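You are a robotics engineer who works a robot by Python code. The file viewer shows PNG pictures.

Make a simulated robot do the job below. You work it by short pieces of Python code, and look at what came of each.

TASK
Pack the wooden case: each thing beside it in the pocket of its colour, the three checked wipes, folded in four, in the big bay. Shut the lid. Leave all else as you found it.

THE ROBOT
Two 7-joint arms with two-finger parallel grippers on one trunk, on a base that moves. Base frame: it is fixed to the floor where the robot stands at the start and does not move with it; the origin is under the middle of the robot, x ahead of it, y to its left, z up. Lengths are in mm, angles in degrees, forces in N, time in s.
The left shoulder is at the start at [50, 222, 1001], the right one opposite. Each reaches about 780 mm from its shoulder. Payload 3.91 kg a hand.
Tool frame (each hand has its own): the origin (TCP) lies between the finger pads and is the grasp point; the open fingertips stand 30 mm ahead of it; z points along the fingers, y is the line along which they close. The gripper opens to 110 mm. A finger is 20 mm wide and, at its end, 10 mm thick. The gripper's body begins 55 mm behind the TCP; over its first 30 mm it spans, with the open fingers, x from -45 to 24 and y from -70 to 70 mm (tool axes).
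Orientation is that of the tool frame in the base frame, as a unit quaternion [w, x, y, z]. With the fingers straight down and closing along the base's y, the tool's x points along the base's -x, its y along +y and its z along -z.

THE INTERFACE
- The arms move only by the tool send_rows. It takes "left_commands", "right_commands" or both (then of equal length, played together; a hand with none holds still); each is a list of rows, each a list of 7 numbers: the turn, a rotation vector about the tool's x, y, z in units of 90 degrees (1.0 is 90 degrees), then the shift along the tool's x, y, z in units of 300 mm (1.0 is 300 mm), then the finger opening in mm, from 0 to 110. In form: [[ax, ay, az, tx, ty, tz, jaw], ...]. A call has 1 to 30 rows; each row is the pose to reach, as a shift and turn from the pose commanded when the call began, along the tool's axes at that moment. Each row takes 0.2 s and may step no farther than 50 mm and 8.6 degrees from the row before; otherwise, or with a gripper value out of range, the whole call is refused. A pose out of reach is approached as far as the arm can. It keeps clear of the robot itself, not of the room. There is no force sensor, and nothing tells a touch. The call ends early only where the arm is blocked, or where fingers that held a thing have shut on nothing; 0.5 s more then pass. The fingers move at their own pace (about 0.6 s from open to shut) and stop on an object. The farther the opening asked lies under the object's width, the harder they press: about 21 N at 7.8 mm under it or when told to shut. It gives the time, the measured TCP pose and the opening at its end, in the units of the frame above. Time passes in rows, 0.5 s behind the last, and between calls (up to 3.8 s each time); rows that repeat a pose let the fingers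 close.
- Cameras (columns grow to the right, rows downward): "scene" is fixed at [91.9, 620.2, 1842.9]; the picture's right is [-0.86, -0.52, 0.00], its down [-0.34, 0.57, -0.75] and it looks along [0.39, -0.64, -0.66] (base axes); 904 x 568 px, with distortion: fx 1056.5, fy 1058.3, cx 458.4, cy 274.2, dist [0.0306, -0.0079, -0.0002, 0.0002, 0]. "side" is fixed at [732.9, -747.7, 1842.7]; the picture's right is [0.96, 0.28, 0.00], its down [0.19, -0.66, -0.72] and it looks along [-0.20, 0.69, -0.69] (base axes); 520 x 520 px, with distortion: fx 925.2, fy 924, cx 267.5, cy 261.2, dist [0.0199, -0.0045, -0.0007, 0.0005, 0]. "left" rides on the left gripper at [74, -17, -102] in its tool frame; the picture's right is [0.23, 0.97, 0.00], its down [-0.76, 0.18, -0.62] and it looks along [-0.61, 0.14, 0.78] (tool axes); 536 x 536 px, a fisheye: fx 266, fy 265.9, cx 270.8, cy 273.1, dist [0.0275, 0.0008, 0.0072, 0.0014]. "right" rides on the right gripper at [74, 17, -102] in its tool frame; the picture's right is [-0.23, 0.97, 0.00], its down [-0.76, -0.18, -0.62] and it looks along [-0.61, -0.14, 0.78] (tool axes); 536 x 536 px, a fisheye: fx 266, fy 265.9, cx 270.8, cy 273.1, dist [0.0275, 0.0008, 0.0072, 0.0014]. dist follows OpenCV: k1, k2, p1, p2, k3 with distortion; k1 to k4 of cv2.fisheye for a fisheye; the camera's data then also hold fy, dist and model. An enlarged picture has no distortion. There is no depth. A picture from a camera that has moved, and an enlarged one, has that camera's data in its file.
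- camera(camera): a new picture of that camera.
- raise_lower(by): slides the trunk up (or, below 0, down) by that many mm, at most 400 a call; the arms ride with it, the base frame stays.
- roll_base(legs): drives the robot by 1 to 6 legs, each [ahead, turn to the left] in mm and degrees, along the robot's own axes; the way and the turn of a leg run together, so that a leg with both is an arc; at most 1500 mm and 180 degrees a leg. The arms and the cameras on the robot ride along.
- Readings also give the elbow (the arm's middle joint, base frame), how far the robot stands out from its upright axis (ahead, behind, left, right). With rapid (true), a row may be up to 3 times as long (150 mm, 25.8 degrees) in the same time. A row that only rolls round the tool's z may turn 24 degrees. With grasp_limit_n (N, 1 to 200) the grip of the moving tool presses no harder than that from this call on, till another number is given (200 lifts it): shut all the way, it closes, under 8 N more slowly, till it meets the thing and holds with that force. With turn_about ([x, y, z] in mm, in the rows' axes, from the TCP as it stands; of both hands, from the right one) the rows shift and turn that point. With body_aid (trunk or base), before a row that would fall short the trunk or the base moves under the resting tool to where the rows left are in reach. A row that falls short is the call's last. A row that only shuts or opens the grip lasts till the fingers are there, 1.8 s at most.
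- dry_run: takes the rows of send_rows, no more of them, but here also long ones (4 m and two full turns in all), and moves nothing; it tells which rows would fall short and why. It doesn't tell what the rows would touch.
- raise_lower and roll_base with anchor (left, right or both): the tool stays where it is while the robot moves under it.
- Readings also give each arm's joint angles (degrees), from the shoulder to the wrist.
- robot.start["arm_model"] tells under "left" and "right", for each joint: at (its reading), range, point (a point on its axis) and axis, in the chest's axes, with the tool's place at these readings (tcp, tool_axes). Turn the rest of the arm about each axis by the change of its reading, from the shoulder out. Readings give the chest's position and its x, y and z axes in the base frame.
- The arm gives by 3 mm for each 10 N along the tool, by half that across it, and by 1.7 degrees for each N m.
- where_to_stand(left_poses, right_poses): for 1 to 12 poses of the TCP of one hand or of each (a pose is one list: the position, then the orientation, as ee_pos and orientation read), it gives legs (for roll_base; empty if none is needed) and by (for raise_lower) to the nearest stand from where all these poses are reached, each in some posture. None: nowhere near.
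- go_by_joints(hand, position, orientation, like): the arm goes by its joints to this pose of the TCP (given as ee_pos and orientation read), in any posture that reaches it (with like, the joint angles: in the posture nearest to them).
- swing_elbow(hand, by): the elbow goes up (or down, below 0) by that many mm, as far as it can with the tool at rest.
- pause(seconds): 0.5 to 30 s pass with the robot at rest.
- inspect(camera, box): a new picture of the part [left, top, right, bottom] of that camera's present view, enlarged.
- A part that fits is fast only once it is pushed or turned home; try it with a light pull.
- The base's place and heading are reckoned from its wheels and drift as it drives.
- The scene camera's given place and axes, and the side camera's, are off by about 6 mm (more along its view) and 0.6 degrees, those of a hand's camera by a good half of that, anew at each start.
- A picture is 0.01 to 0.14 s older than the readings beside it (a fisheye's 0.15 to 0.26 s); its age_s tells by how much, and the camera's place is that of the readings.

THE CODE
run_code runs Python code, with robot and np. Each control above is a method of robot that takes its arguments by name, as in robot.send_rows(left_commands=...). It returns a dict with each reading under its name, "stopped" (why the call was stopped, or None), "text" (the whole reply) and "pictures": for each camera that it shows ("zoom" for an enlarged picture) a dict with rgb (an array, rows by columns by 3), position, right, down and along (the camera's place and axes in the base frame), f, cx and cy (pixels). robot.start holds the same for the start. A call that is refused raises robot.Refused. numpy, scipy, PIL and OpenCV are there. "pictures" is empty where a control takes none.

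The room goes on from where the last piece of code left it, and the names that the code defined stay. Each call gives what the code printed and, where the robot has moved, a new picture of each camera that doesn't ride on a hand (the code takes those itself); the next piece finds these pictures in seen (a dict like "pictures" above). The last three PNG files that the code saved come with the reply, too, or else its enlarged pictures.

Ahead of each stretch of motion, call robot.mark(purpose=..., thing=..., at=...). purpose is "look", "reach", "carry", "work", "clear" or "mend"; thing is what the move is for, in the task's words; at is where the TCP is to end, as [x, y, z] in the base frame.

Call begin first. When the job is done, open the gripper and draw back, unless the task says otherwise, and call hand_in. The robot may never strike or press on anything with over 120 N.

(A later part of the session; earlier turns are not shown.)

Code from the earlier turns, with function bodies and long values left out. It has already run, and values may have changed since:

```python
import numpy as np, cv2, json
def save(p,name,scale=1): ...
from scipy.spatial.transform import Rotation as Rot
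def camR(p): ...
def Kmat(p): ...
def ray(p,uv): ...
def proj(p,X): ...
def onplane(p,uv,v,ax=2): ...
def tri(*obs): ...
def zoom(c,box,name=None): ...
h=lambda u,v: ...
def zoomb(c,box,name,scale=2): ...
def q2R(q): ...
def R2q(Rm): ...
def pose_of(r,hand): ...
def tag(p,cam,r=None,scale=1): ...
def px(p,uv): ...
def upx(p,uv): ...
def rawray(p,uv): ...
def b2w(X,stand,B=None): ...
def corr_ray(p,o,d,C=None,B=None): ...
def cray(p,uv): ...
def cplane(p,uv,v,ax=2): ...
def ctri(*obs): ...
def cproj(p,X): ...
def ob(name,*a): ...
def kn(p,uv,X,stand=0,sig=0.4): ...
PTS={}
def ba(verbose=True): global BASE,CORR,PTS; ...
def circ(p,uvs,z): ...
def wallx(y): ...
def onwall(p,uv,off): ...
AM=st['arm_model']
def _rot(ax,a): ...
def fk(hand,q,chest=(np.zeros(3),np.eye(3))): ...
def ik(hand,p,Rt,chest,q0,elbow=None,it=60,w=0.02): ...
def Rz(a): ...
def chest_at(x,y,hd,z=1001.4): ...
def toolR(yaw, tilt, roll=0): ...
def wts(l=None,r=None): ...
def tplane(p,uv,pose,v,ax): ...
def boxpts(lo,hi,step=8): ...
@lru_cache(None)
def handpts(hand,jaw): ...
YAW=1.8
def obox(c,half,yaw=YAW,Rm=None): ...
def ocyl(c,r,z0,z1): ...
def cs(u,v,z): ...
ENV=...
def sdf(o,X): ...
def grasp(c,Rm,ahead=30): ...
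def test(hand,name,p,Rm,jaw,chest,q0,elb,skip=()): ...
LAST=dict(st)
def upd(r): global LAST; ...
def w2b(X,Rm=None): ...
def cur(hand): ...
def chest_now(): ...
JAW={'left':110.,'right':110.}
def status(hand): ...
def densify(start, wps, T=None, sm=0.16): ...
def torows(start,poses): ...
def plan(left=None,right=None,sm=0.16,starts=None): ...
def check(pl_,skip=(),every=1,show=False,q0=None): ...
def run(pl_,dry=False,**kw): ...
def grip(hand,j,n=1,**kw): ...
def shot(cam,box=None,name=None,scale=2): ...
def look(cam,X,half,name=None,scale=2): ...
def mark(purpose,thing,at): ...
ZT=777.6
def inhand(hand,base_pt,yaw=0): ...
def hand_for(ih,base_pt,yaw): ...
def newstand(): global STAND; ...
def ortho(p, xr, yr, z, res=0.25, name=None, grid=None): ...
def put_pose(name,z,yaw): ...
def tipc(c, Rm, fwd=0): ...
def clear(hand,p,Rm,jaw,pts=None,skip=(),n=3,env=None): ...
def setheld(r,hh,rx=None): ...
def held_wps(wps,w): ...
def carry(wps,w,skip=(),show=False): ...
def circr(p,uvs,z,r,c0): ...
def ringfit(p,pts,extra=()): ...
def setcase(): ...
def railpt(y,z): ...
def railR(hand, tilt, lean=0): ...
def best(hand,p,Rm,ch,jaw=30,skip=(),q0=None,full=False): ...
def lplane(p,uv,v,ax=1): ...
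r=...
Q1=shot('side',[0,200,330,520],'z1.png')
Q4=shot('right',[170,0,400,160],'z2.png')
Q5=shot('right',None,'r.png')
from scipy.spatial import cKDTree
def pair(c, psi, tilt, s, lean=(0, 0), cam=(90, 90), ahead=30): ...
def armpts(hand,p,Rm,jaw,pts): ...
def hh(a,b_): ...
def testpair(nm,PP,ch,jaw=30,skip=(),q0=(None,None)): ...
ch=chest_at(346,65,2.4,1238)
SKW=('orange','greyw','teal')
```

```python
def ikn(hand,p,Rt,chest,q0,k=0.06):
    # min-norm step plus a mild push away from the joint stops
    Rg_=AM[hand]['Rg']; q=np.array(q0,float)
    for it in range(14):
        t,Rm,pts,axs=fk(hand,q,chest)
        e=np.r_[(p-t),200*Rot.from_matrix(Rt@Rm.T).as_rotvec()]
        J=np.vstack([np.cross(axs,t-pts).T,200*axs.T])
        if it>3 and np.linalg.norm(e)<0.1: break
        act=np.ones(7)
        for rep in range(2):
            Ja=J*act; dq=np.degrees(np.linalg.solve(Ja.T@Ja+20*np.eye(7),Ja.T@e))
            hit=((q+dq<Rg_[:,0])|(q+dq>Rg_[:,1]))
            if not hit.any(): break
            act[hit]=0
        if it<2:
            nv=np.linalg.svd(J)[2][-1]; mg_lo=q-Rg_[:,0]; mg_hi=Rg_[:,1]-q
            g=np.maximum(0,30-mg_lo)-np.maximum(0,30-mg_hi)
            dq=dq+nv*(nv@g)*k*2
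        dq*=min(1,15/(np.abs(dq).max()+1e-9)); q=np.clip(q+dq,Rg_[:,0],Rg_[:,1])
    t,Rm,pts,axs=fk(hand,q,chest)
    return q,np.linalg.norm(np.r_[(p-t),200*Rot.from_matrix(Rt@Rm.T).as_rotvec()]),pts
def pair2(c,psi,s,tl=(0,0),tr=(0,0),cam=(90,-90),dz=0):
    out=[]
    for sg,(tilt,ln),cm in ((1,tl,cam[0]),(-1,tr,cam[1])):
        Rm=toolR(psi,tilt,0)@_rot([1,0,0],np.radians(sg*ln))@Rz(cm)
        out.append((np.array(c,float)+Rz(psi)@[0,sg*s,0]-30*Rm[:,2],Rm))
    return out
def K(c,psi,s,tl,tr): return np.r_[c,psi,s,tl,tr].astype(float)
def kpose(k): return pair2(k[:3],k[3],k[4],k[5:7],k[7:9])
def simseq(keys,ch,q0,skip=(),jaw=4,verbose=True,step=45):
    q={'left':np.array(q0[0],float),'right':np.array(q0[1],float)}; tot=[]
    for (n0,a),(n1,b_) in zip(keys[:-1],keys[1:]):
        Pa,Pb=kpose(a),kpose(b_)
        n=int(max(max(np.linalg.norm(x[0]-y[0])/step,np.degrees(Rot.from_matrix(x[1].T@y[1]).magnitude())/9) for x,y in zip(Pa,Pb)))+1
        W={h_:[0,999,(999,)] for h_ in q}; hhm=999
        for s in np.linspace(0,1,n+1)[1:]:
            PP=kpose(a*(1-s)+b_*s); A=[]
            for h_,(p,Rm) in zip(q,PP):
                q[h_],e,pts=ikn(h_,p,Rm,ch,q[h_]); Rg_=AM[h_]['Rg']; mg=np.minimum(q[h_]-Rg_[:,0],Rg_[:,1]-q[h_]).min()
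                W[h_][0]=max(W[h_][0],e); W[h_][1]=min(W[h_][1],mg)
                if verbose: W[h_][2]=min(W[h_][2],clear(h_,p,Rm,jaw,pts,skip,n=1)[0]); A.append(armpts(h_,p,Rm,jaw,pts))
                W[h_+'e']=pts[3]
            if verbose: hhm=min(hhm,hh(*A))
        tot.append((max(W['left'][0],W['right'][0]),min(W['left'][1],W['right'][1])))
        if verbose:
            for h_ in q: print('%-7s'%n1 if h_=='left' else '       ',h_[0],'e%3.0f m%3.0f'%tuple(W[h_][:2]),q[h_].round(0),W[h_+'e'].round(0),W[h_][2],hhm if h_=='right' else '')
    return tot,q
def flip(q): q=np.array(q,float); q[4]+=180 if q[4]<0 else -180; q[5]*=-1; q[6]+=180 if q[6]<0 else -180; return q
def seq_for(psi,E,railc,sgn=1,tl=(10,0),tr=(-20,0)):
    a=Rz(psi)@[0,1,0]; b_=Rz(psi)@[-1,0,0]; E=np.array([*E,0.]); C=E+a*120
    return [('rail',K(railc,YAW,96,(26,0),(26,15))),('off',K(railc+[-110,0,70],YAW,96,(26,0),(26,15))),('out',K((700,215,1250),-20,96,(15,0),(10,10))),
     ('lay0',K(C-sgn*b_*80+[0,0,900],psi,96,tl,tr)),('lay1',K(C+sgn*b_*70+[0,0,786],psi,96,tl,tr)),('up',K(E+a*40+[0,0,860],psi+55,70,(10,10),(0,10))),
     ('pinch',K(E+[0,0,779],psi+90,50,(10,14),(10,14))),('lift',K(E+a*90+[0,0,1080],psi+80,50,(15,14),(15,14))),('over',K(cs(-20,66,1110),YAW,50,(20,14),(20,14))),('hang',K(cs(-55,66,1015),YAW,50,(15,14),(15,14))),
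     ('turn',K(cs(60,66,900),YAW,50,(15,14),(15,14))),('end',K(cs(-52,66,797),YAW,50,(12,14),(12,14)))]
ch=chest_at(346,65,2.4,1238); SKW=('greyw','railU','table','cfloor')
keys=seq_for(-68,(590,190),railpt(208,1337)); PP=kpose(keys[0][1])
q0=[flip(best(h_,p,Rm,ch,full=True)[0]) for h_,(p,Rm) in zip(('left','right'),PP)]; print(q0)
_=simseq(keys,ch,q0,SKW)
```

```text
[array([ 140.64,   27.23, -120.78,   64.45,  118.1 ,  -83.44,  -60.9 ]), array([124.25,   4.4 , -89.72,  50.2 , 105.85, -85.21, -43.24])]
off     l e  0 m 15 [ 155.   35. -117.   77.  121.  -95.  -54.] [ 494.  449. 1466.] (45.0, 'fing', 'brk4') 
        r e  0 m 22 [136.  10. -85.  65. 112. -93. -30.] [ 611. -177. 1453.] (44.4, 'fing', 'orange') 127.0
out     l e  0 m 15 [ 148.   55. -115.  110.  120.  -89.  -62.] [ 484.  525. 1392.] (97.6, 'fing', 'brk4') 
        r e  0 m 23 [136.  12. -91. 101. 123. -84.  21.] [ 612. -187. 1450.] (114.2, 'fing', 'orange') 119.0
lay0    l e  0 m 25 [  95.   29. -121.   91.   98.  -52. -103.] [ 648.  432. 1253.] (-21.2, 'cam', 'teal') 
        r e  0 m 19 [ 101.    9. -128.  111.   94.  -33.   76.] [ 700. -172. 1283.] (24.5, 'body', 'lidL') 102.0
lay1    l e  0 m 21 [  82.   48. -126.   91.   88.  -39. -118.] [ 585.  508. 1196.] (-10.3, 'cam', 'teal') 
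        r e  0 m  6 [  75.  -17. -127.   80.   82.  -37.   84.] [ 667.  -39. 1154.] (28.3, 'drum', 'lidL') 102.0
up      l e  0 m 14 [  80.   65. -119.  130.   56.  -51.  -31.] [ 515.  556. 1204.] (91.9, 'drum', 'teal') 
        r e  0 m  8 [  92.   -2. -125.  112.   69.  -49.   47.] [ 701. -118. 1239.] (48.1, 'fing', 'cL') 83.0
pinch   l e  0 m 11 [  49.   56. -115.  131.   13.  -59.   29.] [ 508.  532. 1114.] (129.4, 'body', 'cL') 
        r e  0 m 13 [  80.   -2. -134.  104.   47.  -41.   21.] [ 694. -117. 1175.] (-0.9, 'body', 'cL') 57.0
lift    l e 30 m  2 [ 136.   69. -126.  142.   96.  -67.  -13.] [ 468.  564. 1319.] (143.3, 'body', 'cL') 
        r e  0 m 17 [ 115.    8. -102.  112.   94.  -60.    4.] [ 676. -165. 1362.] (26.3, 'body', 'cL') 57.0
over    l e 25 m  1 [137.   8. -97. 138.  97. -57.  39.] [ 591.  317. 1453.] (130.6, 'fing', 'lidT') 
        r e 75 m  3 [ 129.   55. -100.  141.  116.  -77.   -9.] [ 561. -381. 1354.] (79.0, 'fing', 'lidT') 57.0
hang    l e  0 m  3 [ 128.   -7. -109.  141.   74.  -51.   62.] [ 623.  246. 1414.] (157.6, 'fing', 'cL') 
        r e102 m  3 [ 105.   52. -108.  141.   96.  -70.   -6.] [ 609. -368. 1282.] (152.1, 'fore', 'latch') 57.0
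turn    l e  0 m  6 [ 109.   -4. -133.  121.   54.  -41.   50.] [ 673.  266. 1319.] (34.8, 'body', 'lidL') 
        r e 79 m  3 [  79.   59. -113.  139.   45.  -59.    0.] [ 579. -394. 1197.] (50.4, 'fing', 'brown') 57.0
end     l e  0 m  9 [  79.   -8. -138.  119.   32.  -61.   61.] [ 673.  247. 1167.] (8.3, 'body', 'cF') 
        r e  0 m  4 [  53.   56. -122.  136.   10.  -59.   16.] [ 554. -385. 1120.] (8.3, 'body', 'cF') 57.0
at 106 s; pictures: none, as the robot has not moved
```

```python
def K(c,psi,s,tl,tr,cl=-90,cr=-90): return np.r_[c,psi,s,tl,tr,cl,cr].astype(float)
def kpose(k): return pair2(k[:3],k[3],k[4],k[5:7],k[7:9],k[9:11])
def seq_for(psi,E,sgn=1,tl=(10,0),tr=(-15,0)):
    a=Rz(psi)@[0,1,0]; b_=Rz(psi)@[-1,0,0]; E=np.array([*E,0.]); C=E+a*120
    return [('off',K((700,205,1400),YAW,96,(26,8),(26,12))),('out',K((690,215,1200),-25,96,(15,5),(10,5))),
     ('lay0',K(C-sgn*b_*80+[0,0,900],psi,96,tl,tr)),('lay1',K(C+sgn*b_*70+[0,0,786],psi,96,tl,tr)),('up',K(E+a*50+[0,0,860],psi+55,80,(10,10),(0,10),-205)),
     ('pinch',K(E+[0,0,779],psi+90,50,(10,14),(10,14),-270)),('lift',K(E+a*90+[0,0,1080],psi+85,50,(15,14),(15,14),-270)),('over',K(cs(-20,66,1110),YAW,50,(10,14),(10,14),-270)),('hang',K(cs(-55,66,1015),YAW,50,(10,14),(10,14),-270)),
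     ('turn',K(cs(60,66,900),YAW,50,(15,14),(15,14),-270)),('end',K(cs(-52,66,797),YAW,50,(12,14),(12,14),-270))]
chR_=chest_at(346,65,2.4,1238)
kr=K(railpt(208,1337),YAW,96,(26,8),(26,12)); PP=kpose(kr)
q0=[flip(best(h_,p,Rm,chR_,full=True)[0]) for h_,(p,Rm) in zip(('left','right'),PP)]; print(q0)
_,qq=simseq([('rail',kr),('off',K(railpt(208,1337)+[-110,0,65],YAW,96,(26,8),(26,12)))],chR_,q0,SKW)
for hd,psi,E in [(2.4,-78,(570,195)),(10,-78,(570,195)),(10,-88,(580,210))]:
    print(hd,psi,E); _=simseq(seq_for(psi,E),chest_at(246,61,hd,1238),(qq['left'],qq['right']),SKW)
```

```text
[array([ 141.78,   29.84, -123.91,   64.19,  126.56,  -79.29,  114.05]), array([124.49,   2.11, -89.57,  47.73, 103.86, -87.7 , -43.22])]
off     l e  0 m 14 [ 156.   39. -119.   79.  127.  -90.  123.] [ 486.  465. 1457.] (44.6, 'fing', 'brk4') 
        r e  0 m 20 [136.   8. -85.  64. 111. -95. -29.] [ 611. -168. 1453.] (44.2, 'fing', 'orange') 90.0
2.4 -78 (570, 195)
out     l e  0 m 18 [ 134.   46. -120.   91.  121.  -78.   99.] [ 443.  494. 1382.] (114.4, 'body', 'brk4') 
        r e  0 m 21 [127.   5. -98.  87. 116. -86.  16.] [ 546. -156. 1414.] (161.4, 'fing', 'lidT') 69.0
lay0    l e  0 m 27 [  90.   15. -118.   61.  111.  -58.   49.] [ 576.  357. 1229.] (38.5, 'drum', 'teal') 
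        r e  0 m 23 [  98.    9. -124.  100.   98.  -42.   75.] [ 601. -176. 1269.] (53.5, 'fing', 'cL') 47.0
lay1    l e  0 m 28 [  77.   30. -118.   58.  110.  -49.   31.] [ 538.  430. 1168.] (43.8, 'drum', 'teal') 
        r e  0 m  4 [  73.  -19. -122.   60.   93.  -45.   72.] [ 560.  -34. 1146.] (65.1, 'fing', 'cL') 47.0
up      l e 67 m  0 [  99.   45. -145.   93.  145.  -29.  172.] [ 496.  497. 1255.] (71.2, 'drum', 'teal') 
        r e  0 m  5 [  87.    5. -119.  101.   74.  -54.   38.] [ 603. -156. 1214.] (42.6, 'fing', 'cL') 50.0
pinch   l e175 m  0 [  34.   68. -100.  123.  164.   49.  172.] [ 344.  557. 1131.] (142.8, 'body', 'cL') 
        r e  0 m 22 [  76.    3. -125.   94.   56.  -44.    9.] [ 591. -149. 1153.] (11.5, 'body', 'cL') 57.0
lift    l e298 m  0 [ 109.   66. -145.  134.  164.   43.  172.] [ 406.  557. 1266.] (156.8, 'body', 'cL') 
        r e  0 m 25 [ 108.   10. -100.   99.   93.  -65.   -6.] [ 589. -180. 1327.] (35.5, 'body', 'cL') 57.0
over    l e348 m  0 [ 120.   69. -146.  134.  164.   -0.  171.] [ 384.  564. 1282.] (132.6, 'fing', 'lidT') 
        r e  0 m  8 [ 118.   60. -100.  136.  104.  -74.  -15.] [ 464. -400. 1312.] (88.3, 'fing', 'lidL') 57.0
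hang    l e345 m  0 [ 120.   66. -146.  134.  163.   -3.  172.] [ 398.  557. 1290.] (157.3, 'body', 'lidT') 
        r e  9 m  0 [ 106.   61. -110.  144.   83.  -65.   -7.] [ 473. -403. 1275.] (157.3, 'body', 'lidT') 57.0
turn    l e296 m  0 [  8. -23. -27. 104. 164. 101. 111.] [346. 163. 972.] (34.8, 'body', 'lidL') 
        r e  0 m  4 [  89.   50. -117.  119.   63.  -49.  -13.] [ 518. -368. 1227.] (50.4, 'fing', 'brown') 57.0
end     l e 11 m  0 [-17. -20. -29. 108. 164.  85. 108.] [229. 172. 968.] (8.3, 'body', 'cF') 
        r e  0 m 20 [  68.   51. -121.  124.   31.  -48.    7.] [ 496. -372. 1154.] (8.3, 'body', 'cF') 57.0
10 -78 (570, 195)
out     l e  0 m 24 [ 129.   34. -117.   82.  125.  -76.   95.] [ 431.  475. 1392.] (114.4, 'body', 'brk4') 
        r e  0 m 19 [ 128.   14. -100.   94.  116.  -87.   22.] [ 573. -160. 1416.] (161.4, 'fing', 'lidT') 69.0
lay0    l e  0 m 24 [  87.    1. -117.   46.  115.  -62.   41.] [ 551.  329. 1214.] (38.5, 'drum', 'teal') 
        r e  0 m 22 [  99.   18. -125.  107.   91.  -42.   83.] [ 629. -175. 1271.] (53.5, 'fing', 'cL') 47.0
lay1    l e  0 m 28 [  75.   16. -117.   44.  114.  -53.   24.] [ 519.  402. 1153.] (43.8, 'drum', 'teal') 
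        r e  0 m 13 [  75.  -10. -122.   69.   88.  -43.   82.] [ 594.  -31. 1153.] (65.1, 'fing', 'cL') 47.0
up      l e 57 m  0 [ 100.   32. -146.   88.  150.  -29.  172.] [ 486.  478. 1265.] (71.2, 'drum', 'teal') 
        r e  0 m 14 [  89.   12. -122.  107.   71.  -53.   46.] [ 632. -144. 1225.] (42.6, 'fing', 'cL') 50.0
pinch   l e193 m  0 [  45.   61. -110.  119.  164.   48.  172.] [ 320.  555. 1120.] (142.8, 'body', 'cL') 
        r e  0 m 20 [  77.   10. -127.  100.   50.  -44.   19.] [ 622. -136. 1161.] (11.5, 'body', 'cL') 57.0
lift    l e287 m  0 [ 115.   74. -146.  135.  164.   24.  172.] [ 299.  583. 1264.] (156.8, 'body', 'cL') 
        r e  0 m 23 [ 112.   19. -105.  107.   93.  -63.   -1.] [ 612. -179. 1342.] (35.5, 'body', 'cL') 57.0
over    l e352 m  0 [ 113.   59. -143.  135.  164.    8.  169.] [ 368.  561. 1287.] (132.6, 'fing', 'lidT') 
        r e  0 m  2 [ 126.   71. -106.  142.  104.  -77.  -13.] [ 477. -403. 1301.] (88.3, 'fing', 'lidL') 57.0
hang    l e345 m  0 [  91.   55. -143.  135.  164.   19.  167.] [ 392.  554. 1224.] (157.3, 'body', 'lidT') 
        r e 36 m  2 [ 105.   70. -109.  142.   89.  -69.  -13.] [ 496. -398. 1262.] (157.3, 'body', 'lidT') 57.0
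turn    l e222 m  0 [  8. -23. -36. 100. 164.  97. 113.] [333. 173. 974.] (34.8, 'body', 'lidL') 
        r e 16 m  2 [  87.   62. -116.  125.   58.  -51.  -10.] [ 529. -374. 1222.] (50.4, 'fing', 'brown') 57.0
end     l e 22 m  0 [-15. -21. -33. 103. 164.  85. 106.] [226. 163. 969.] (8.3, 'body', 'cF') 
        r e  0 m 15 [  64.   60. -121.  128.   24.  -49.   12.] [ 518. -370. 1158.] (8.3, 'body', 'cF') 57.0
10 -88 (580, 210)
out     l e  0 m 24 [ 129.   34. -117.   82.  125.  -76.   95.] [ 431.  475. 1392.] (114.4, 'body', 'brk4') 
        r e  0 m 19 [ 128.   14. -100.   94.  116.  -87.   22.] [ 573. -160. 1416.] (161.4, 'fing', 'lidT') 69.0
lay0    l e  0 m 19 [  85.   -4. -115.   39.  116.  -66.   30.] [ 553.  301. 1205.] (24.6, 'body', 'lidL') 
        r e  0 m 20 [ 101.   15. -127.  108.   87.  -39.  100.] [ 629. -159. 1281.] (60.7, 'fing', 'cL') 47.0
lay1    l e  0 m 12 [  69.    1. -112.   14.  118.  -63.    1.] [ 530.  323. 1124.] (32.0, 'drum', 'teal') 
        r e  0 m 10 [  74.  -13. -122.   64.   88.  -43.   89.] [ 589.  -21. 1151.] (75.8, 'body', 'cL') 35.0
up      l e 34 m  0 [ 100.   26. -146.   83.  146.  -34.  172.] [ 504.  452. 1271.] (38.8, 'drum', 'teal') 
        r e  0 m 12 [  89.    9. -121.  106.   70.  -54.   58.] [ 631. -127. 1224.] (54.5, 'fing', 'cL') 50.0
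pinch   l e188 m  0 [  73.   58. -137.  115.  164.   37.  172.] [ 371.  556. 1173.] (126.5, 'cam', 'teal') 
        r e  0 m 20 [  77.    6. -127.   98.   49.  -47.   32.] [ 620. -115. 1161.] (17.2, 'cam', 'cL') 57.0
lift    l e233 m  0 [ 116.   74. -147.  138.  164.   26.  172.] [ 294.  583. 1263.] (170.4, 'body', 'teal') 
        r e  0 m 23 [ 113.   17. -105.  106.   91.  -66.   11.] [ 612. -170. 1344.] (51.4, 'body', 'cL') 57.0
over    l e345 m  0 [ 113.   65. -143.  138.  164.    7.  169.] [ 341.  572. 1277.] (123.9, 'fing', 'lidT') 
        r e  0 m  2 [ 124.   71. -104.  142.  104.  -77.  -12.] [ 478. -403. 1299.] (86.1, 'fing', 'lidL') 57.0
hang    l e339 m  0 [  70.   47. -120.  138.  164.   44.  172.] [ 418.  526. 1157.] (157.3, 'body', 'lidT') 
        r e 36 m  2 [ 105.   70. -109.  142.   89.  -69.  -13.] [ 496. -398. 1262.] (157.3, 'body', 'lidT') 57.0
turn    l e136 m  0 [  8. -23. -36. 100. 163.  97. 114.] [332. 173. 974.] (34.8, 'body', 'lidL') 
        r e 16 m  2 [  87.   62. -116.  125.   58.  -51.  -10.] [ 529. -374. 1222.] (50.4, 'fing', 'brown') 57.0
end     l e 23 m  0 [-15. -21. -33. 103. 164.  85. 106.] [226. 163. 969.] (8.3, 'body', 'cF') 
        r e  0 m 15 [  64.   60. -121.  128.   24.  -49.   12.] [ 517. -370. 1158.] (8.3, 'body', 'cF') 57.0
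at 106 s; pictures: none, as the robot has not moved
```

```python
def seq_for(psi,E,sgn=1,tl=(10,0),tr=(-15,0)):
    a=Rz(psi)@[0,1,0]; b_=Rz(psi)@[-1,0,0]; E=np.array([*E,0.]); C=E+a*120
    return [('off',K((690,205,1400),YAW,96,(26,8),(26,12))),('out',K((680,215,1200),-25,96,(15,5),(10,5))),
     ('lay0',K(C-sgn*b_*80+[0,0,900],psi,96,tl,tr)),('lay1',K(C+sgn*b_*70+[0,0,786],psi,96,tl,tr)),('up',K(E+a*60+[0,0,870],psi+45,85,(5,10),(0,10),0)),
     ('pinch',K(E+[0,0,779],psi+90,50,(8,14),(8,14),90)),('lift',K(E+a*90+[0,0,1080],psi+85,50,(5,14),(5,14),90)),('over',K(cs(-10,66,1110),YAW,50,(0,14),(0,14),90)),('hang',K(cs(-55,66,1015),YAW,50,(-3,14),(-3,14),90)),
     ('turn',K(cs(60,66,900),YAW,50,(12,14),(12,14),90)),('end',K(cs(-52,66,797),YAW,50,(10,14),(10,14),90))]
for hd,psi,E in [(2.4,-75,(545,195))]:
    print(hd,psi,E); _,q2=simseq(seq_for(psi,E),chest_at(236,61,hd,1238),(qq['left'],qq['right']),SKW)
```

```text
2.4 -75 (545, 195)
out     l e  0 m 18 [ 134.   46. -120.   91.  121.  -78.   99.] [ 433.  494. 1382.] (123.7, 'body', 'brk4') 
        r e  0 m 21 [127.   5. -98.  87. 116. -86.  16.] [ 536. -156. 1414.] (166.9, 'fing', 'lidT') 69.0
lay0    l e  0 m 27 [  92.   19. -119.   68.  109.  -56.   55.] [ 561.  376. 1236.] (46.2, 'body', 'lidL') 
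        r e  0 m 23 [  98.    8. -124.  101.   98.  -42.   74.] [ 592. -173. 1269.] (55.0, 'fing', 'cL') 47.0
lay1    l e  0 m 26 [  78.   35. -120.   66.  106.  -46.   38.] [ 516.  452. 1176.] (70.5, 'drum', 'teal') 
        r e  0 m  4 [  73.  -19. -123.   64.   91.  -45.   73.] [ 550.  -33. 1147.] (67.2, 'fing', 'cL') 47.0
up      l e  0 m 26 [  90.   49. -120.  101.   94.  -53.   15.] [ 475.  508. 1230.] (108.5, 'drum', 'teal') 
        r e  0 m  7 [  93.    1. -123.  104.   75.  -51.   52.] [ 592. -134. 1243.] (49.8, 'fing', 'cL') 47.0
pinch   l e  0 m 21 [  71.   52. -126.  120.   33.  -44.   17.] [ 450.  516. 1162.] (142.2, 'body', 'cL') 
        r e  0 m 16 [  81.   -0. -131.   94.   61.  -38.   10.] [ 586. -129. 1176.] (11.1, 'body', 'cL') 57.0
lift    l e  0 m 14 [ 116.   61. -109.  121.  104.  -72.  -26.] [ 415.  542. 1302.] (155.3, 'body', 'cL') 
        r e  0 m 20 [ 110.    8. -102.   92.  109.  -66.  -18.] [ 578. -167. 1334.] (33.6, 'body', 'cL') 57.0
over    l e  0 m 23 [115.  18. -99. 107. 113. -68.  -5.] [ 538.  367. 1357.] (135.5, 'fing', 'lidL') 
        r e  0 m 20 [ 119.   55. -105.  124.  114.  -76.  -24.] [ 472. -384. 1324.] (105.7, 'fing', 'lidT') 57.0
hang    l e  0 m 27 [ 108.   15. -109.  117.  102.  -56.    6.] [ 554.  357. 1321.] (134.6, 'body', 'lidT') 
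        r e  0 m 10 [ 109.   57. -114.  134.  100.  -65.  -17.] [ 474. -392. 1288.] (134.6, 'body', 'lidT') 57.0
turn    l e  0 m 25 [  96.    9. -122.   99.   76.  -45.    5.] [ 571.  328. 1259.] (30.0, 'body', 'lidL') 
        r e  0 m 14 [  93.   48. -120.  115.   71.  -47.  -17.] [ 517. -358. 1239.] (47.6, 'body', 'lidP') 57.0
end     l e  0 m 19 [  79.    6. -128.  106.   47.  -49.   30.] [ 566.  313. 1170.] (10.1, 'body', 'cF') 
        r e  0 m 22 [  72.   50. -123.  122.   38.  -46.    4.] [ 496. -366. 1164.] (10.1, 'body', 'cF') 57.0
at 106 s; pictures: none, as the robot has not moved
```

```python
def bodyenv():
    cp,cR=chest_now(); return {'head':obox(cp+cR@[125,0,215],(95,90,135),Rm=cR),'chest':obox(cp+cR@[35,0,0],(80,170,80),Rm=cR)}
def jpath(hand,q0,q1,other=None,n=21,show=False):
    ch=chest_now(); env=dict(ENV); env.update(bodyenv()); res=[]
    t0=fk(hand,q0,ch)[0]; t1=fk(hand,q1,ch)[0]; dev=0; hhm=999
    for s in np.linspace(0,1,n):
        t,Rm,pts,_=fk(hand,np.array(q0)*(1-s)+np.array(q1)*s,ch)
        c=[x for x in clear(hand,t,Rm,JAW[hand],pts,n=8,env=env) if not(x[1]=='upper' and x[2]=='chest')][0]; res.append(c)
        u=np.clip((t-t0)@(t1-t0)/((t1-t0)@(t1-t0)),0,1); dev=max(dev,np.linalg.norm(t-t0-u*(t1-t0)))
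        if other is not None: hhm=min(hhm,hh(armpts(hand,t,Rm,JAW[hand],pts),other))
        if show: print(t.round(0),Rm[:,2],c)
    return min(res),round(dev),hhm
def armnow(hand,q=None):
    t,Rm,pts,_=fk(hand,LAST[hand+'_joint angles'] if q is None else q,chest_now()); return armpts(hand,t,Rm,JAW[hand],pts)
status('left');status('right'); ch=chest_now()
qL,qR=np.array(LAST['left_joint angles']),np.array(LAST['right_joint angles'])
cands={}
for nm,c,s in [('far',(790,208,1395),96),('mid',(720,208,1390),110),('near',(660,208,1380),120),('nearlow',(680,208,1300),120)]:
    PP=kpose(K(c,YAW,s,(26,8),(26,12)))
    ql=ik('left',*PP[0],ch,[142,30,-122,70,126,-80,114])[0]; qr=ik('right',*PP[1],ch,[128,8,-90,60,106,-88,-40])[0]; cands[nm]=(PP,ql,qr)
    print(nm,ql.round(0),jpath('left',qL,ql,armnow('right')),qr.round(0),jpath('right',qR,qr,armnow('left',ql)))
```

```text
left p [ 656.9   81.1 1194.6] tip [ 672.9   75.6 1169.8] z [ 0.53 -0.18 -0.83] y [-0.33 -0.94 -0.01] grip 45.5 q [128.7, 24.1, -103.6, 120.6, -91.8, 66.1, 78.0] elb [518.0, 399.0, 1409.0] chest [261.4, 61.0, 1238.2] t 106.0
right p [ 623.6 -114.9 1413.2] tip [ 623.6 -114.8 1383.2] z [-0.  0. -1.] y [-0.04  1.    0.  ] grip 110.0 q [163.0, 27.7, -128.5, 78.9, -32.3, 109.0, -141.4] elb [418.0, -279.0, 1493.0] chest [261.4, 61.0, 1238.2] t 106.0
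far [ 147.   30. -121.   61.  128.  -88.  113.] ((20.8, 'drum', 'head'), 237, np.float64(43.0)) [131.  -2. -89.  40. 108. -94. -45.] ((52.9, 'cam', 'head'), 278, np.float64(59.0))
mid [ 157.   41. -123.   80.  127.  -89.  121.] ((20.8, 'drum', 'head'), 240, np.float64(33.0)) [135.  10. -86.  67. 111. -93. -29.] ((48.0, 'cam', 'head'), 250, np.float64(50.0))
near [ 166.   50. -123.   94.  127.  -91.  126.] ((20.8, 'drum', 'head'), 246, np.float64(23.0)) [138.  17. -84.  83. 114. -93. -19.] ((28.2, 'fore', 'head'), 246, np.float64(58.0))
nearlow [ 162.   56. -128.  106.  120.  -81.  130.] ((20.8, 'drum', 'head'), 229, np.float64(40.0)) [131.  20. -89.  96. 108. -84. -14.] ((46.1, 'cam', 'head'), 254, np.float64(72.0))
at 106 s; pictures: none, as the robot has not moved
```

```python
PP=kpose(K((780,208,1392),YAW,100,(26,8),(26,12)))
sh=fk('left',qL,ch)[2][1]
ql=ik('left',*PP[0],ch,[130,35,-100,65,110,-88,120],sh+[200,170,140])[0]; qr=ik('right',*PP[1],ch,[128,8,-90,60,106,-88,-40])[0]
print(ql.round(0),jpath('left',qL,ql,armnow('right'),show=True)); print(qr.round(0),jpath('right',qR,qr,armnow('left',ql),show=True))
def gbj(hand,P_,q):
    p,Rm=w2b(*P_)
    try: r=upd(robot.go_by_joints(hand=hand,position=list(map(float,p)),orientation=list(map(float,R2q(Rm))),like=list(map(float,q))))
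    except robot.Refused as e: print('refused',e); return False
    status(hand); return not r['stopped']
```

```text
[ 657.   81. 1195.] [ 0.53 -0.18 -0.83] (20.8, 'drum', 'head')
[ 643.   50. 1206.] [ 0.41 -0.35 -0.84] (30.4, 'drum', 'head')
[ 631.   20. 1229.] [ 0.3  -0.52 -0.8 ] (39.8, 'drum', 'head')
[ 625.   -8. 1263.] [ 0.21 -0.69 -0.69] (48.9, 'drum', 'head')
[ 624.  -30. 1306.] [ 0.17 -0.82 -0.54] (57.8, 'drum', 'head')
[ 631.  -43. 1356.] [ 0.16 -0.92 -0.35] (66.4, 'drum', 'head')
[ 645.  -45. 1410.] [ 0.19 -0.97 -0.15] (74.7, 'drum', 'head')
[ 665.  -36. 1463.] [ 0.25 -0.97  0.06] (82.5, 'fore', 'head')
[ 692.  -15. 1511.] [ 0.35 -0.9   0.24] (90.3, 'drum', 'head')
[ 722.   15. 1551.] [ 0.48 -0.8   0.38] (97.6, 'drum', 'head')
[ 753.   54. 1580.] [ 0.61 -0.65  0.46] (102.5, 'upper', 'head')
[ 784.   98. 1596.] [ 0.74 -0.48  0.48] (102.5, 'upper', 'head')
[ 811.  143. 1599.] [ 0.85 -0.31  0.43] (102.5, 'upper', 'head')
[ 833.  187. 1589.] [ 0.94 -0.16  0.32] (102.5, 'upper', 'head')
[ 848.  226. 1570.] [ 0.99 -0.03  0.16] (99.9, 'fing', 'wall')
[ 854.  258. 1543.] [ 1.    0.06 -0.04] (96.2, 'fing', 'wall')
[ 852.  281. 1512.] [ 0.96  0.09 -0.25] (91.8, 'fing', 'wall')
[ 840.  297. 1481.] [ 0.89  0.09 -0.46] (89.9, 'fing', 'greyw')
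[ 821.  306. 1454.] [ 0.77  0.04 -0.64] (80.9, 'fing', 'greyw')
[ 795.  310. 1433.] [ 0.62 -0.04 -0.79] (85.3, 'fing', 'greyw')
[ 764.  312. 1419.] [ 0.44 -0.13 -0.89] (91.0, 'fing', 'greyw')
[ 124.   35.  -73.   64.   94. -108.  122.] ((20.8, 'drum', 'head'), 301, np.float64(1.0))
[ 623. -115. 1413.] [-0.  0. -1.] (71.3, 'cam', 'head')
[ 636.  -63. 1420.] [ 0.05  0.21 -0.98] (53.5, 'cam', 'head')
[ 645.  -13. 1436.] [ 0.08  0.42 -0.9 ] (52.2, 'cam', 'head')
[ 651.   34. 1460.] [ 0.1   0.61 -0.79] (55.9, 'cam', 'head')
[ 656.   74. 1491.] [ 0.11  0.77 -0.63] (59.1, 'cam', 'head')
[ 662.  107. 1527.] [ 0.13  0.89 -0.45] (67.4, 'cam', 'head')
[ 670.  130. 1565.] [ 0.15  0.96 -0.25] (85.7, 'cam', 'head')
[ 681.  144. 1602.] [ 0.2   0.98 -0.05] (85.6, 'fore', 'head')
[ 697.  150. 1636.] [0.26 0.96 0.13] (83.1, 'fore', 'head')
[ 716.  148. 1663.] [0.35 0.9  0.27] (80.9, 'fore', 'head')
[ 740.  140. 1680.] [0.46 0.81 0.37] (78.6, 'fore', 'head')
[ 766.  129. 1687.] [0.58 0.7  0.41] (77.0, 'fore', 'head')
[ 792.  117. 1683.] [0.7  0.59 0.39] (76.0, 'fore', 'head')
[ 816.  105. 1667.] [0.81 0.49 0.32] (74.5, 'fore', 'head')
[ 835.   96. 1640.] [0.9  0.4  0.19] (73.8, 'fore', 'head')
[ 848.   91. 1606.] [0.94 0.34 0.02] (73.5, 'fore', 'head')
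[ 851.   89. 1566.] [ 0.94  0.29 -0.18] (72.6, 'fore', 'head')
[ 845.   91. 1524.] [ 0.89  0.26 -0.38] (72.4, 'fore', 'head')
[ 829.   94. 1483.] [ 0.78  0.25 -0.58] (72.1, 'fore', 'head')
[ 803.   98. 1447.] [ 0.62  0.24 -0.75] (71.5, 'fore', 'head')
[ 770.  101. 1418.] [ 0.42  0.22 -0.88] (69.4, 'upper', 'head')
[132.   1. -88.  47. 108. -93. -42.] ((52.2, 'cam', 'head'), 271, np.float64(57.0))
at 106 s; pictures: none, as the robot has not moved
```

```python
ql=ik('left',*PP[0],ch,[148,30,-124,65,130,-85,113])[0]
o1=(jpath('left',qL,ql,armnow('right')),jpath('right',qR,qr,armnow('left',ql))); o2=(jpath('right',qR,qr,armnow('left')),jpath('left',qL,ql,armnow('right',qr)))
print(ql.round(0),o1,o2)
if min(o1[0][2],o1[1][2])>30:
    mark('reach','grey checked wipe',PP[0][0])
    ok=gbj('left',PP[0],ql)
    if ok:
        mark('reach','grey checked wipe',PP[1][0]); gbj('right',PP[1],qr)
```

```text
[ 150.   31. -125.   64.  130.  -87.  114.] (((20.8, 'drum', 'head'), 234, np.float64(46.0)), ((52.2, 'cam', 'head'), 271, np.float64(57.0))) (((52.2, 'cam', 'head'), 271, np.float64(41.0)), ((20.8, 'drum', 'head'), 234, np.float64(-19.0)))
left p [ 763.7  311.4 1418.9] tip [ 776.9  307.6 1392.2] z [ 0.44 -0.13 -0.89] y [-0.9  -0.03 -0.44] grip 45.5 q [146.9, 32.9, -117.7, 64.5, 124.4, -89.2, 115.8] elb [444.0, 439.0, 1450.0] chest [261.4, 61.0, 1238.3] t 111.4
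right p [ 770.   101.9 1417.9] tip [ 782.8  108.5 1391.5] z [ 0.42  0.22 -0.88] y [-0.9  -0.03 -0.44] grip 110.0 q [132.3, 1.2, -89.7, 47.0, 109.6, -92.7, -42.0] elb [541.0, -135.0, 1439.0] chest [261.2, 61.0, 1238.8] t 116.5
at 117 s; pictures: scene, side
```

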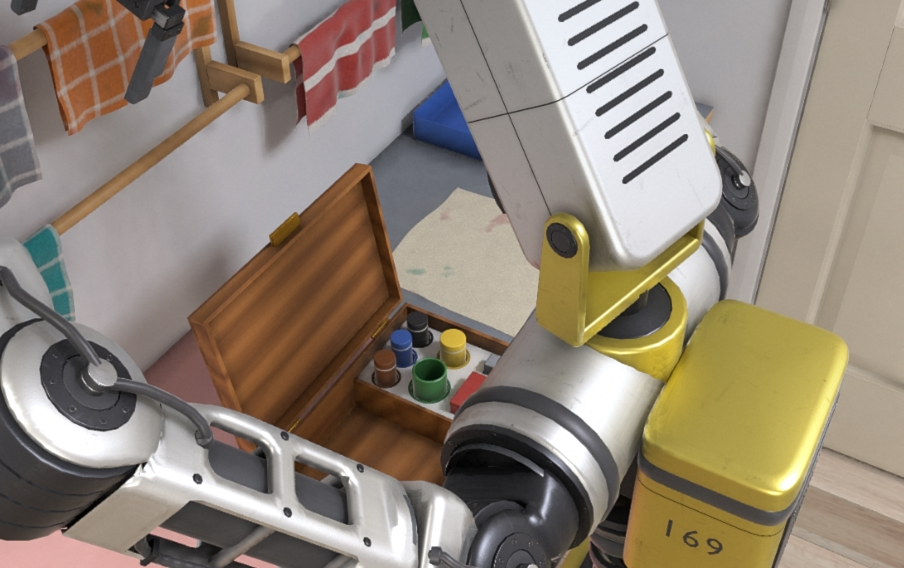

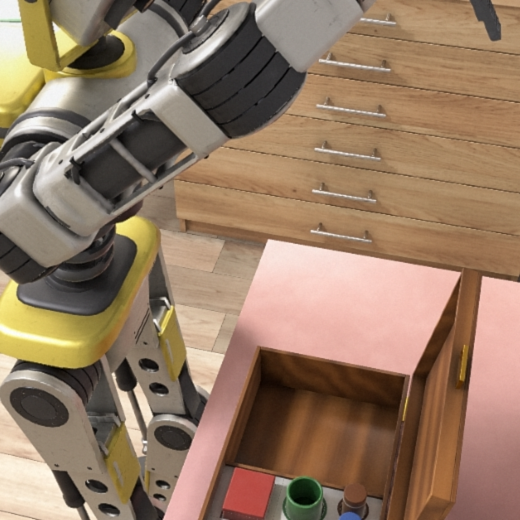

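```python
W0=shot('left',None,'l.png'); W1=shot('right',None,'r.png')
```

```text
at 117 s; pictures: l.png, r.png
```

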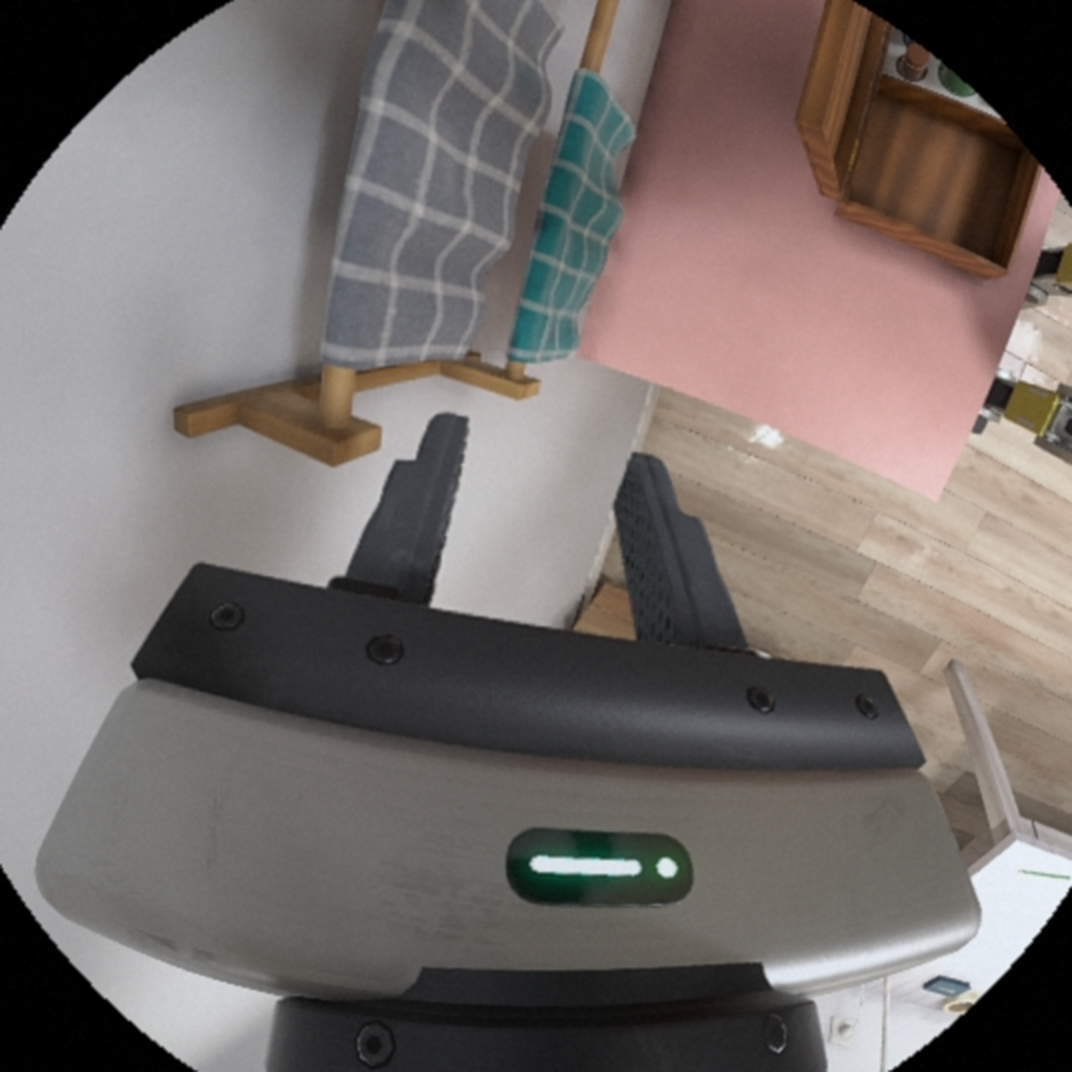

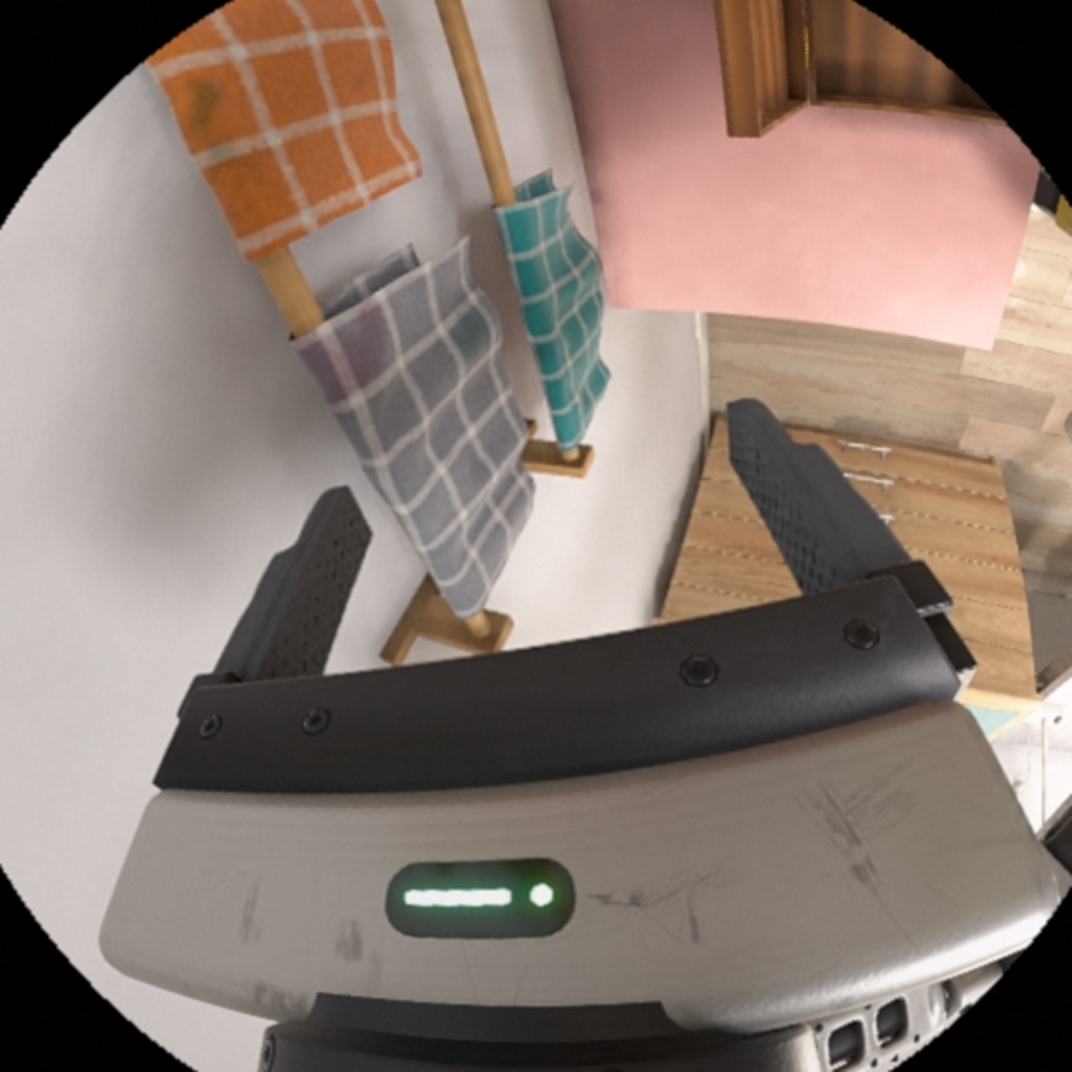

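```python
W2=shot('right',[100,60,320,280],'z1.png'); W3=shot('left',[80,110,290,250],'z2.png'); W4=shot('left',[170,0,370,120],'z3.png')
```

```text
at 117 s; pictures: z1.png, z2.png, z3.png
```

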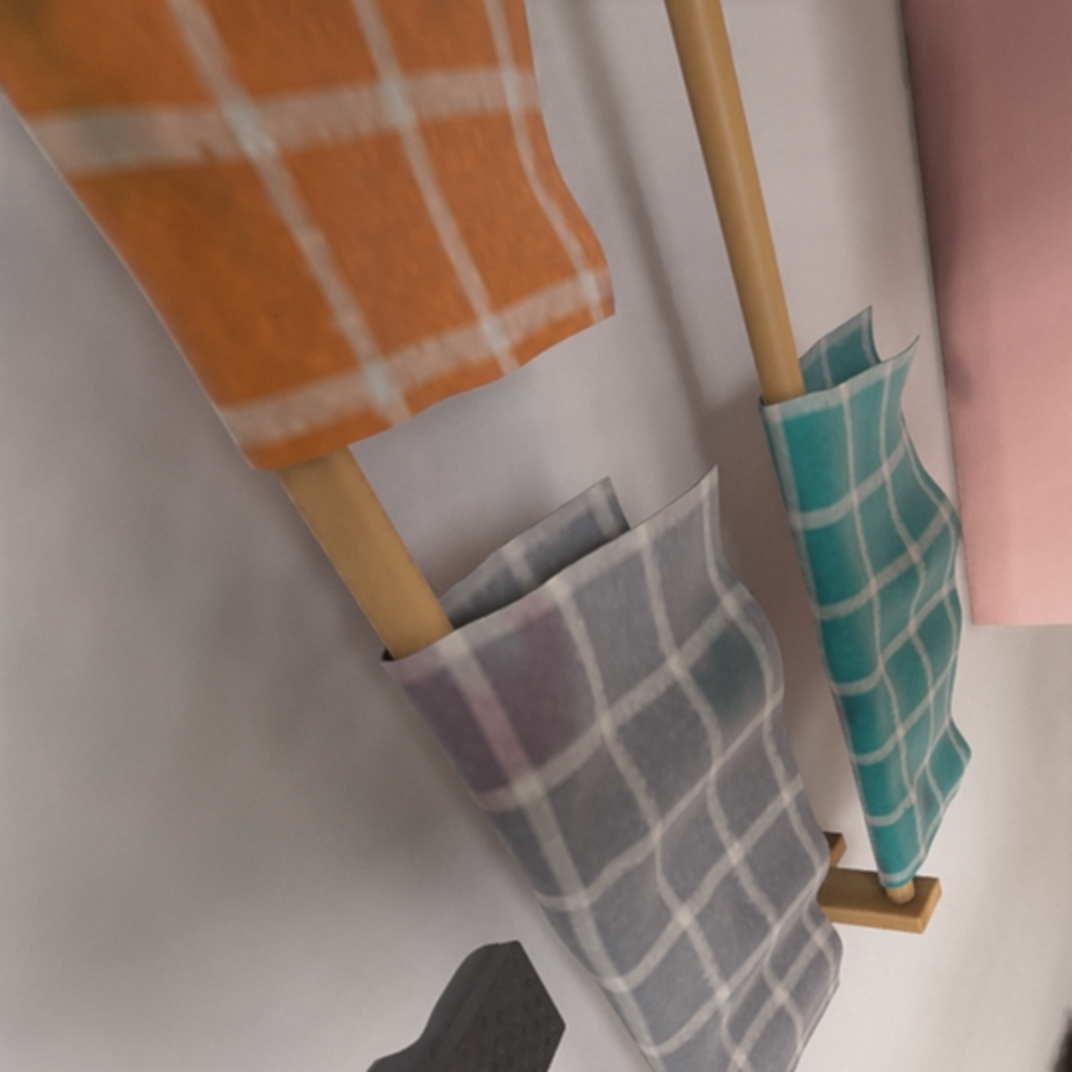

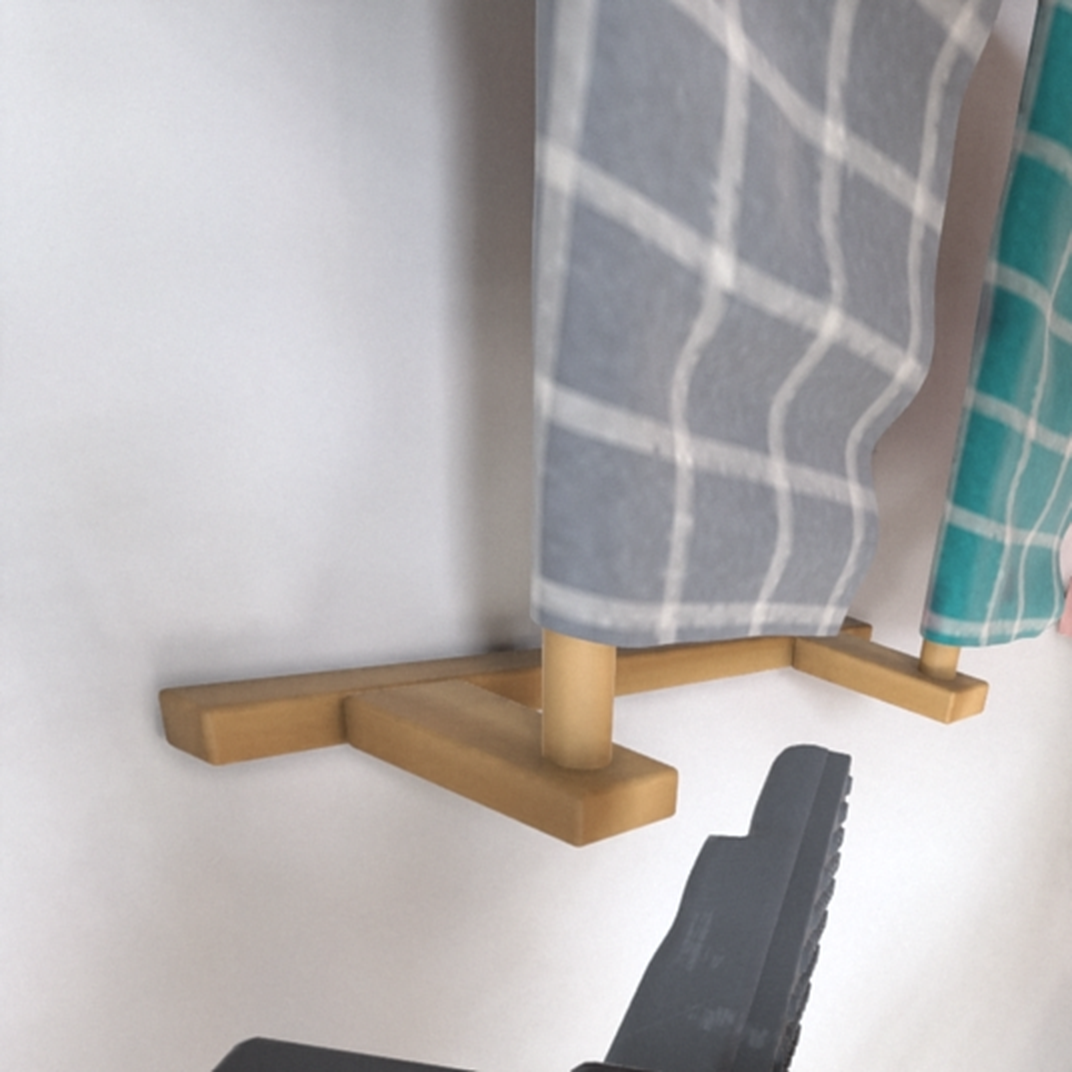

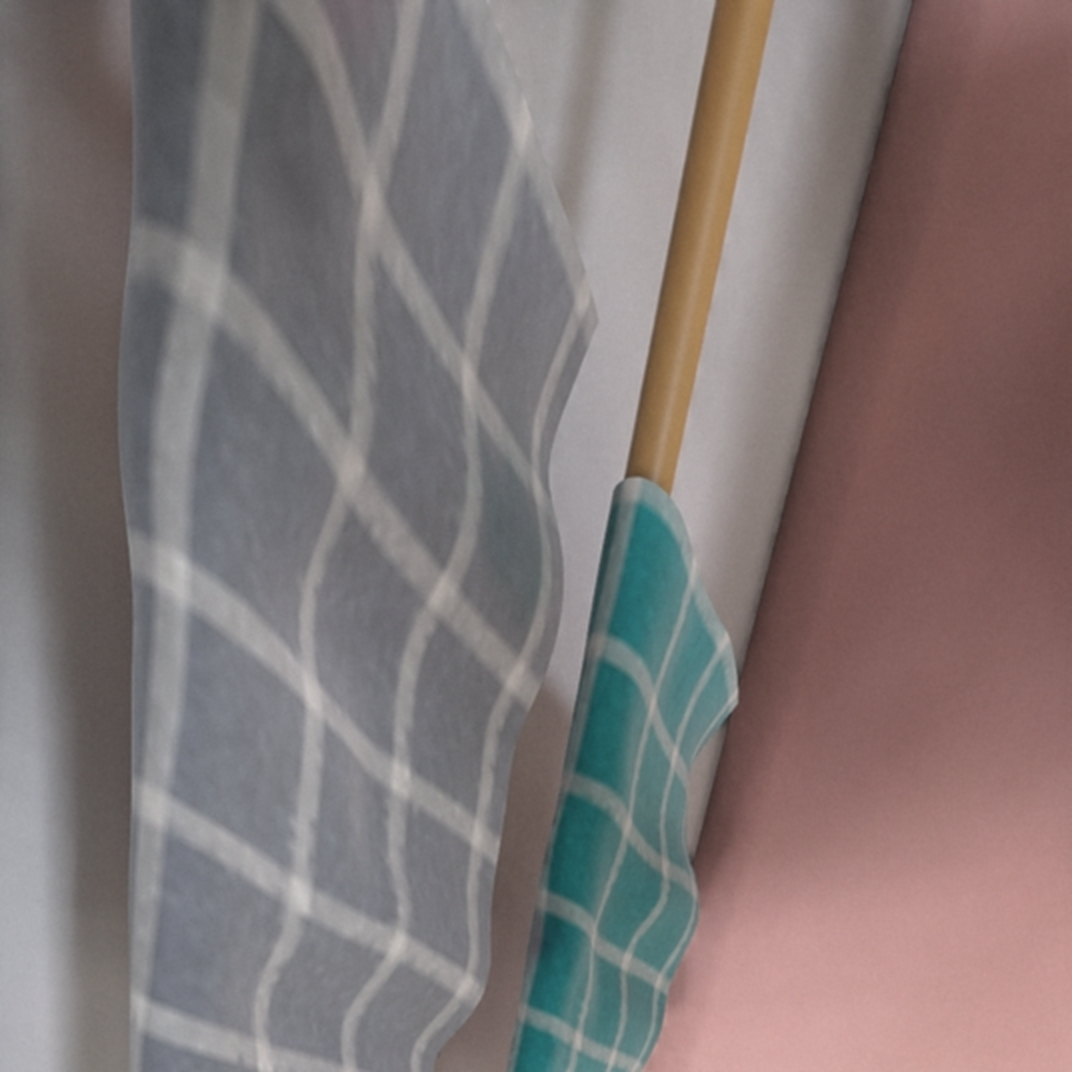

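```python
import inspect as _i
print(status() if callable(status) else status)
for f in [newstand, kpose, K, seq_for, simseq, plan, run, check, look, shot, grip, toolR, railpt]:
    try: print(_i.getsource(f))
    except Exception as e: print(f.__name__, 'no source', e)
```

```text
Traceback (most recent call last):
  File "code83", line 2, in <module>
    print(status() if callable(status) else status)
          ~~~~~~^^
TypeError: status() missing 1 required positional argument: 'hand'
at 117 s; pictures: none, as the robot has not moved
```

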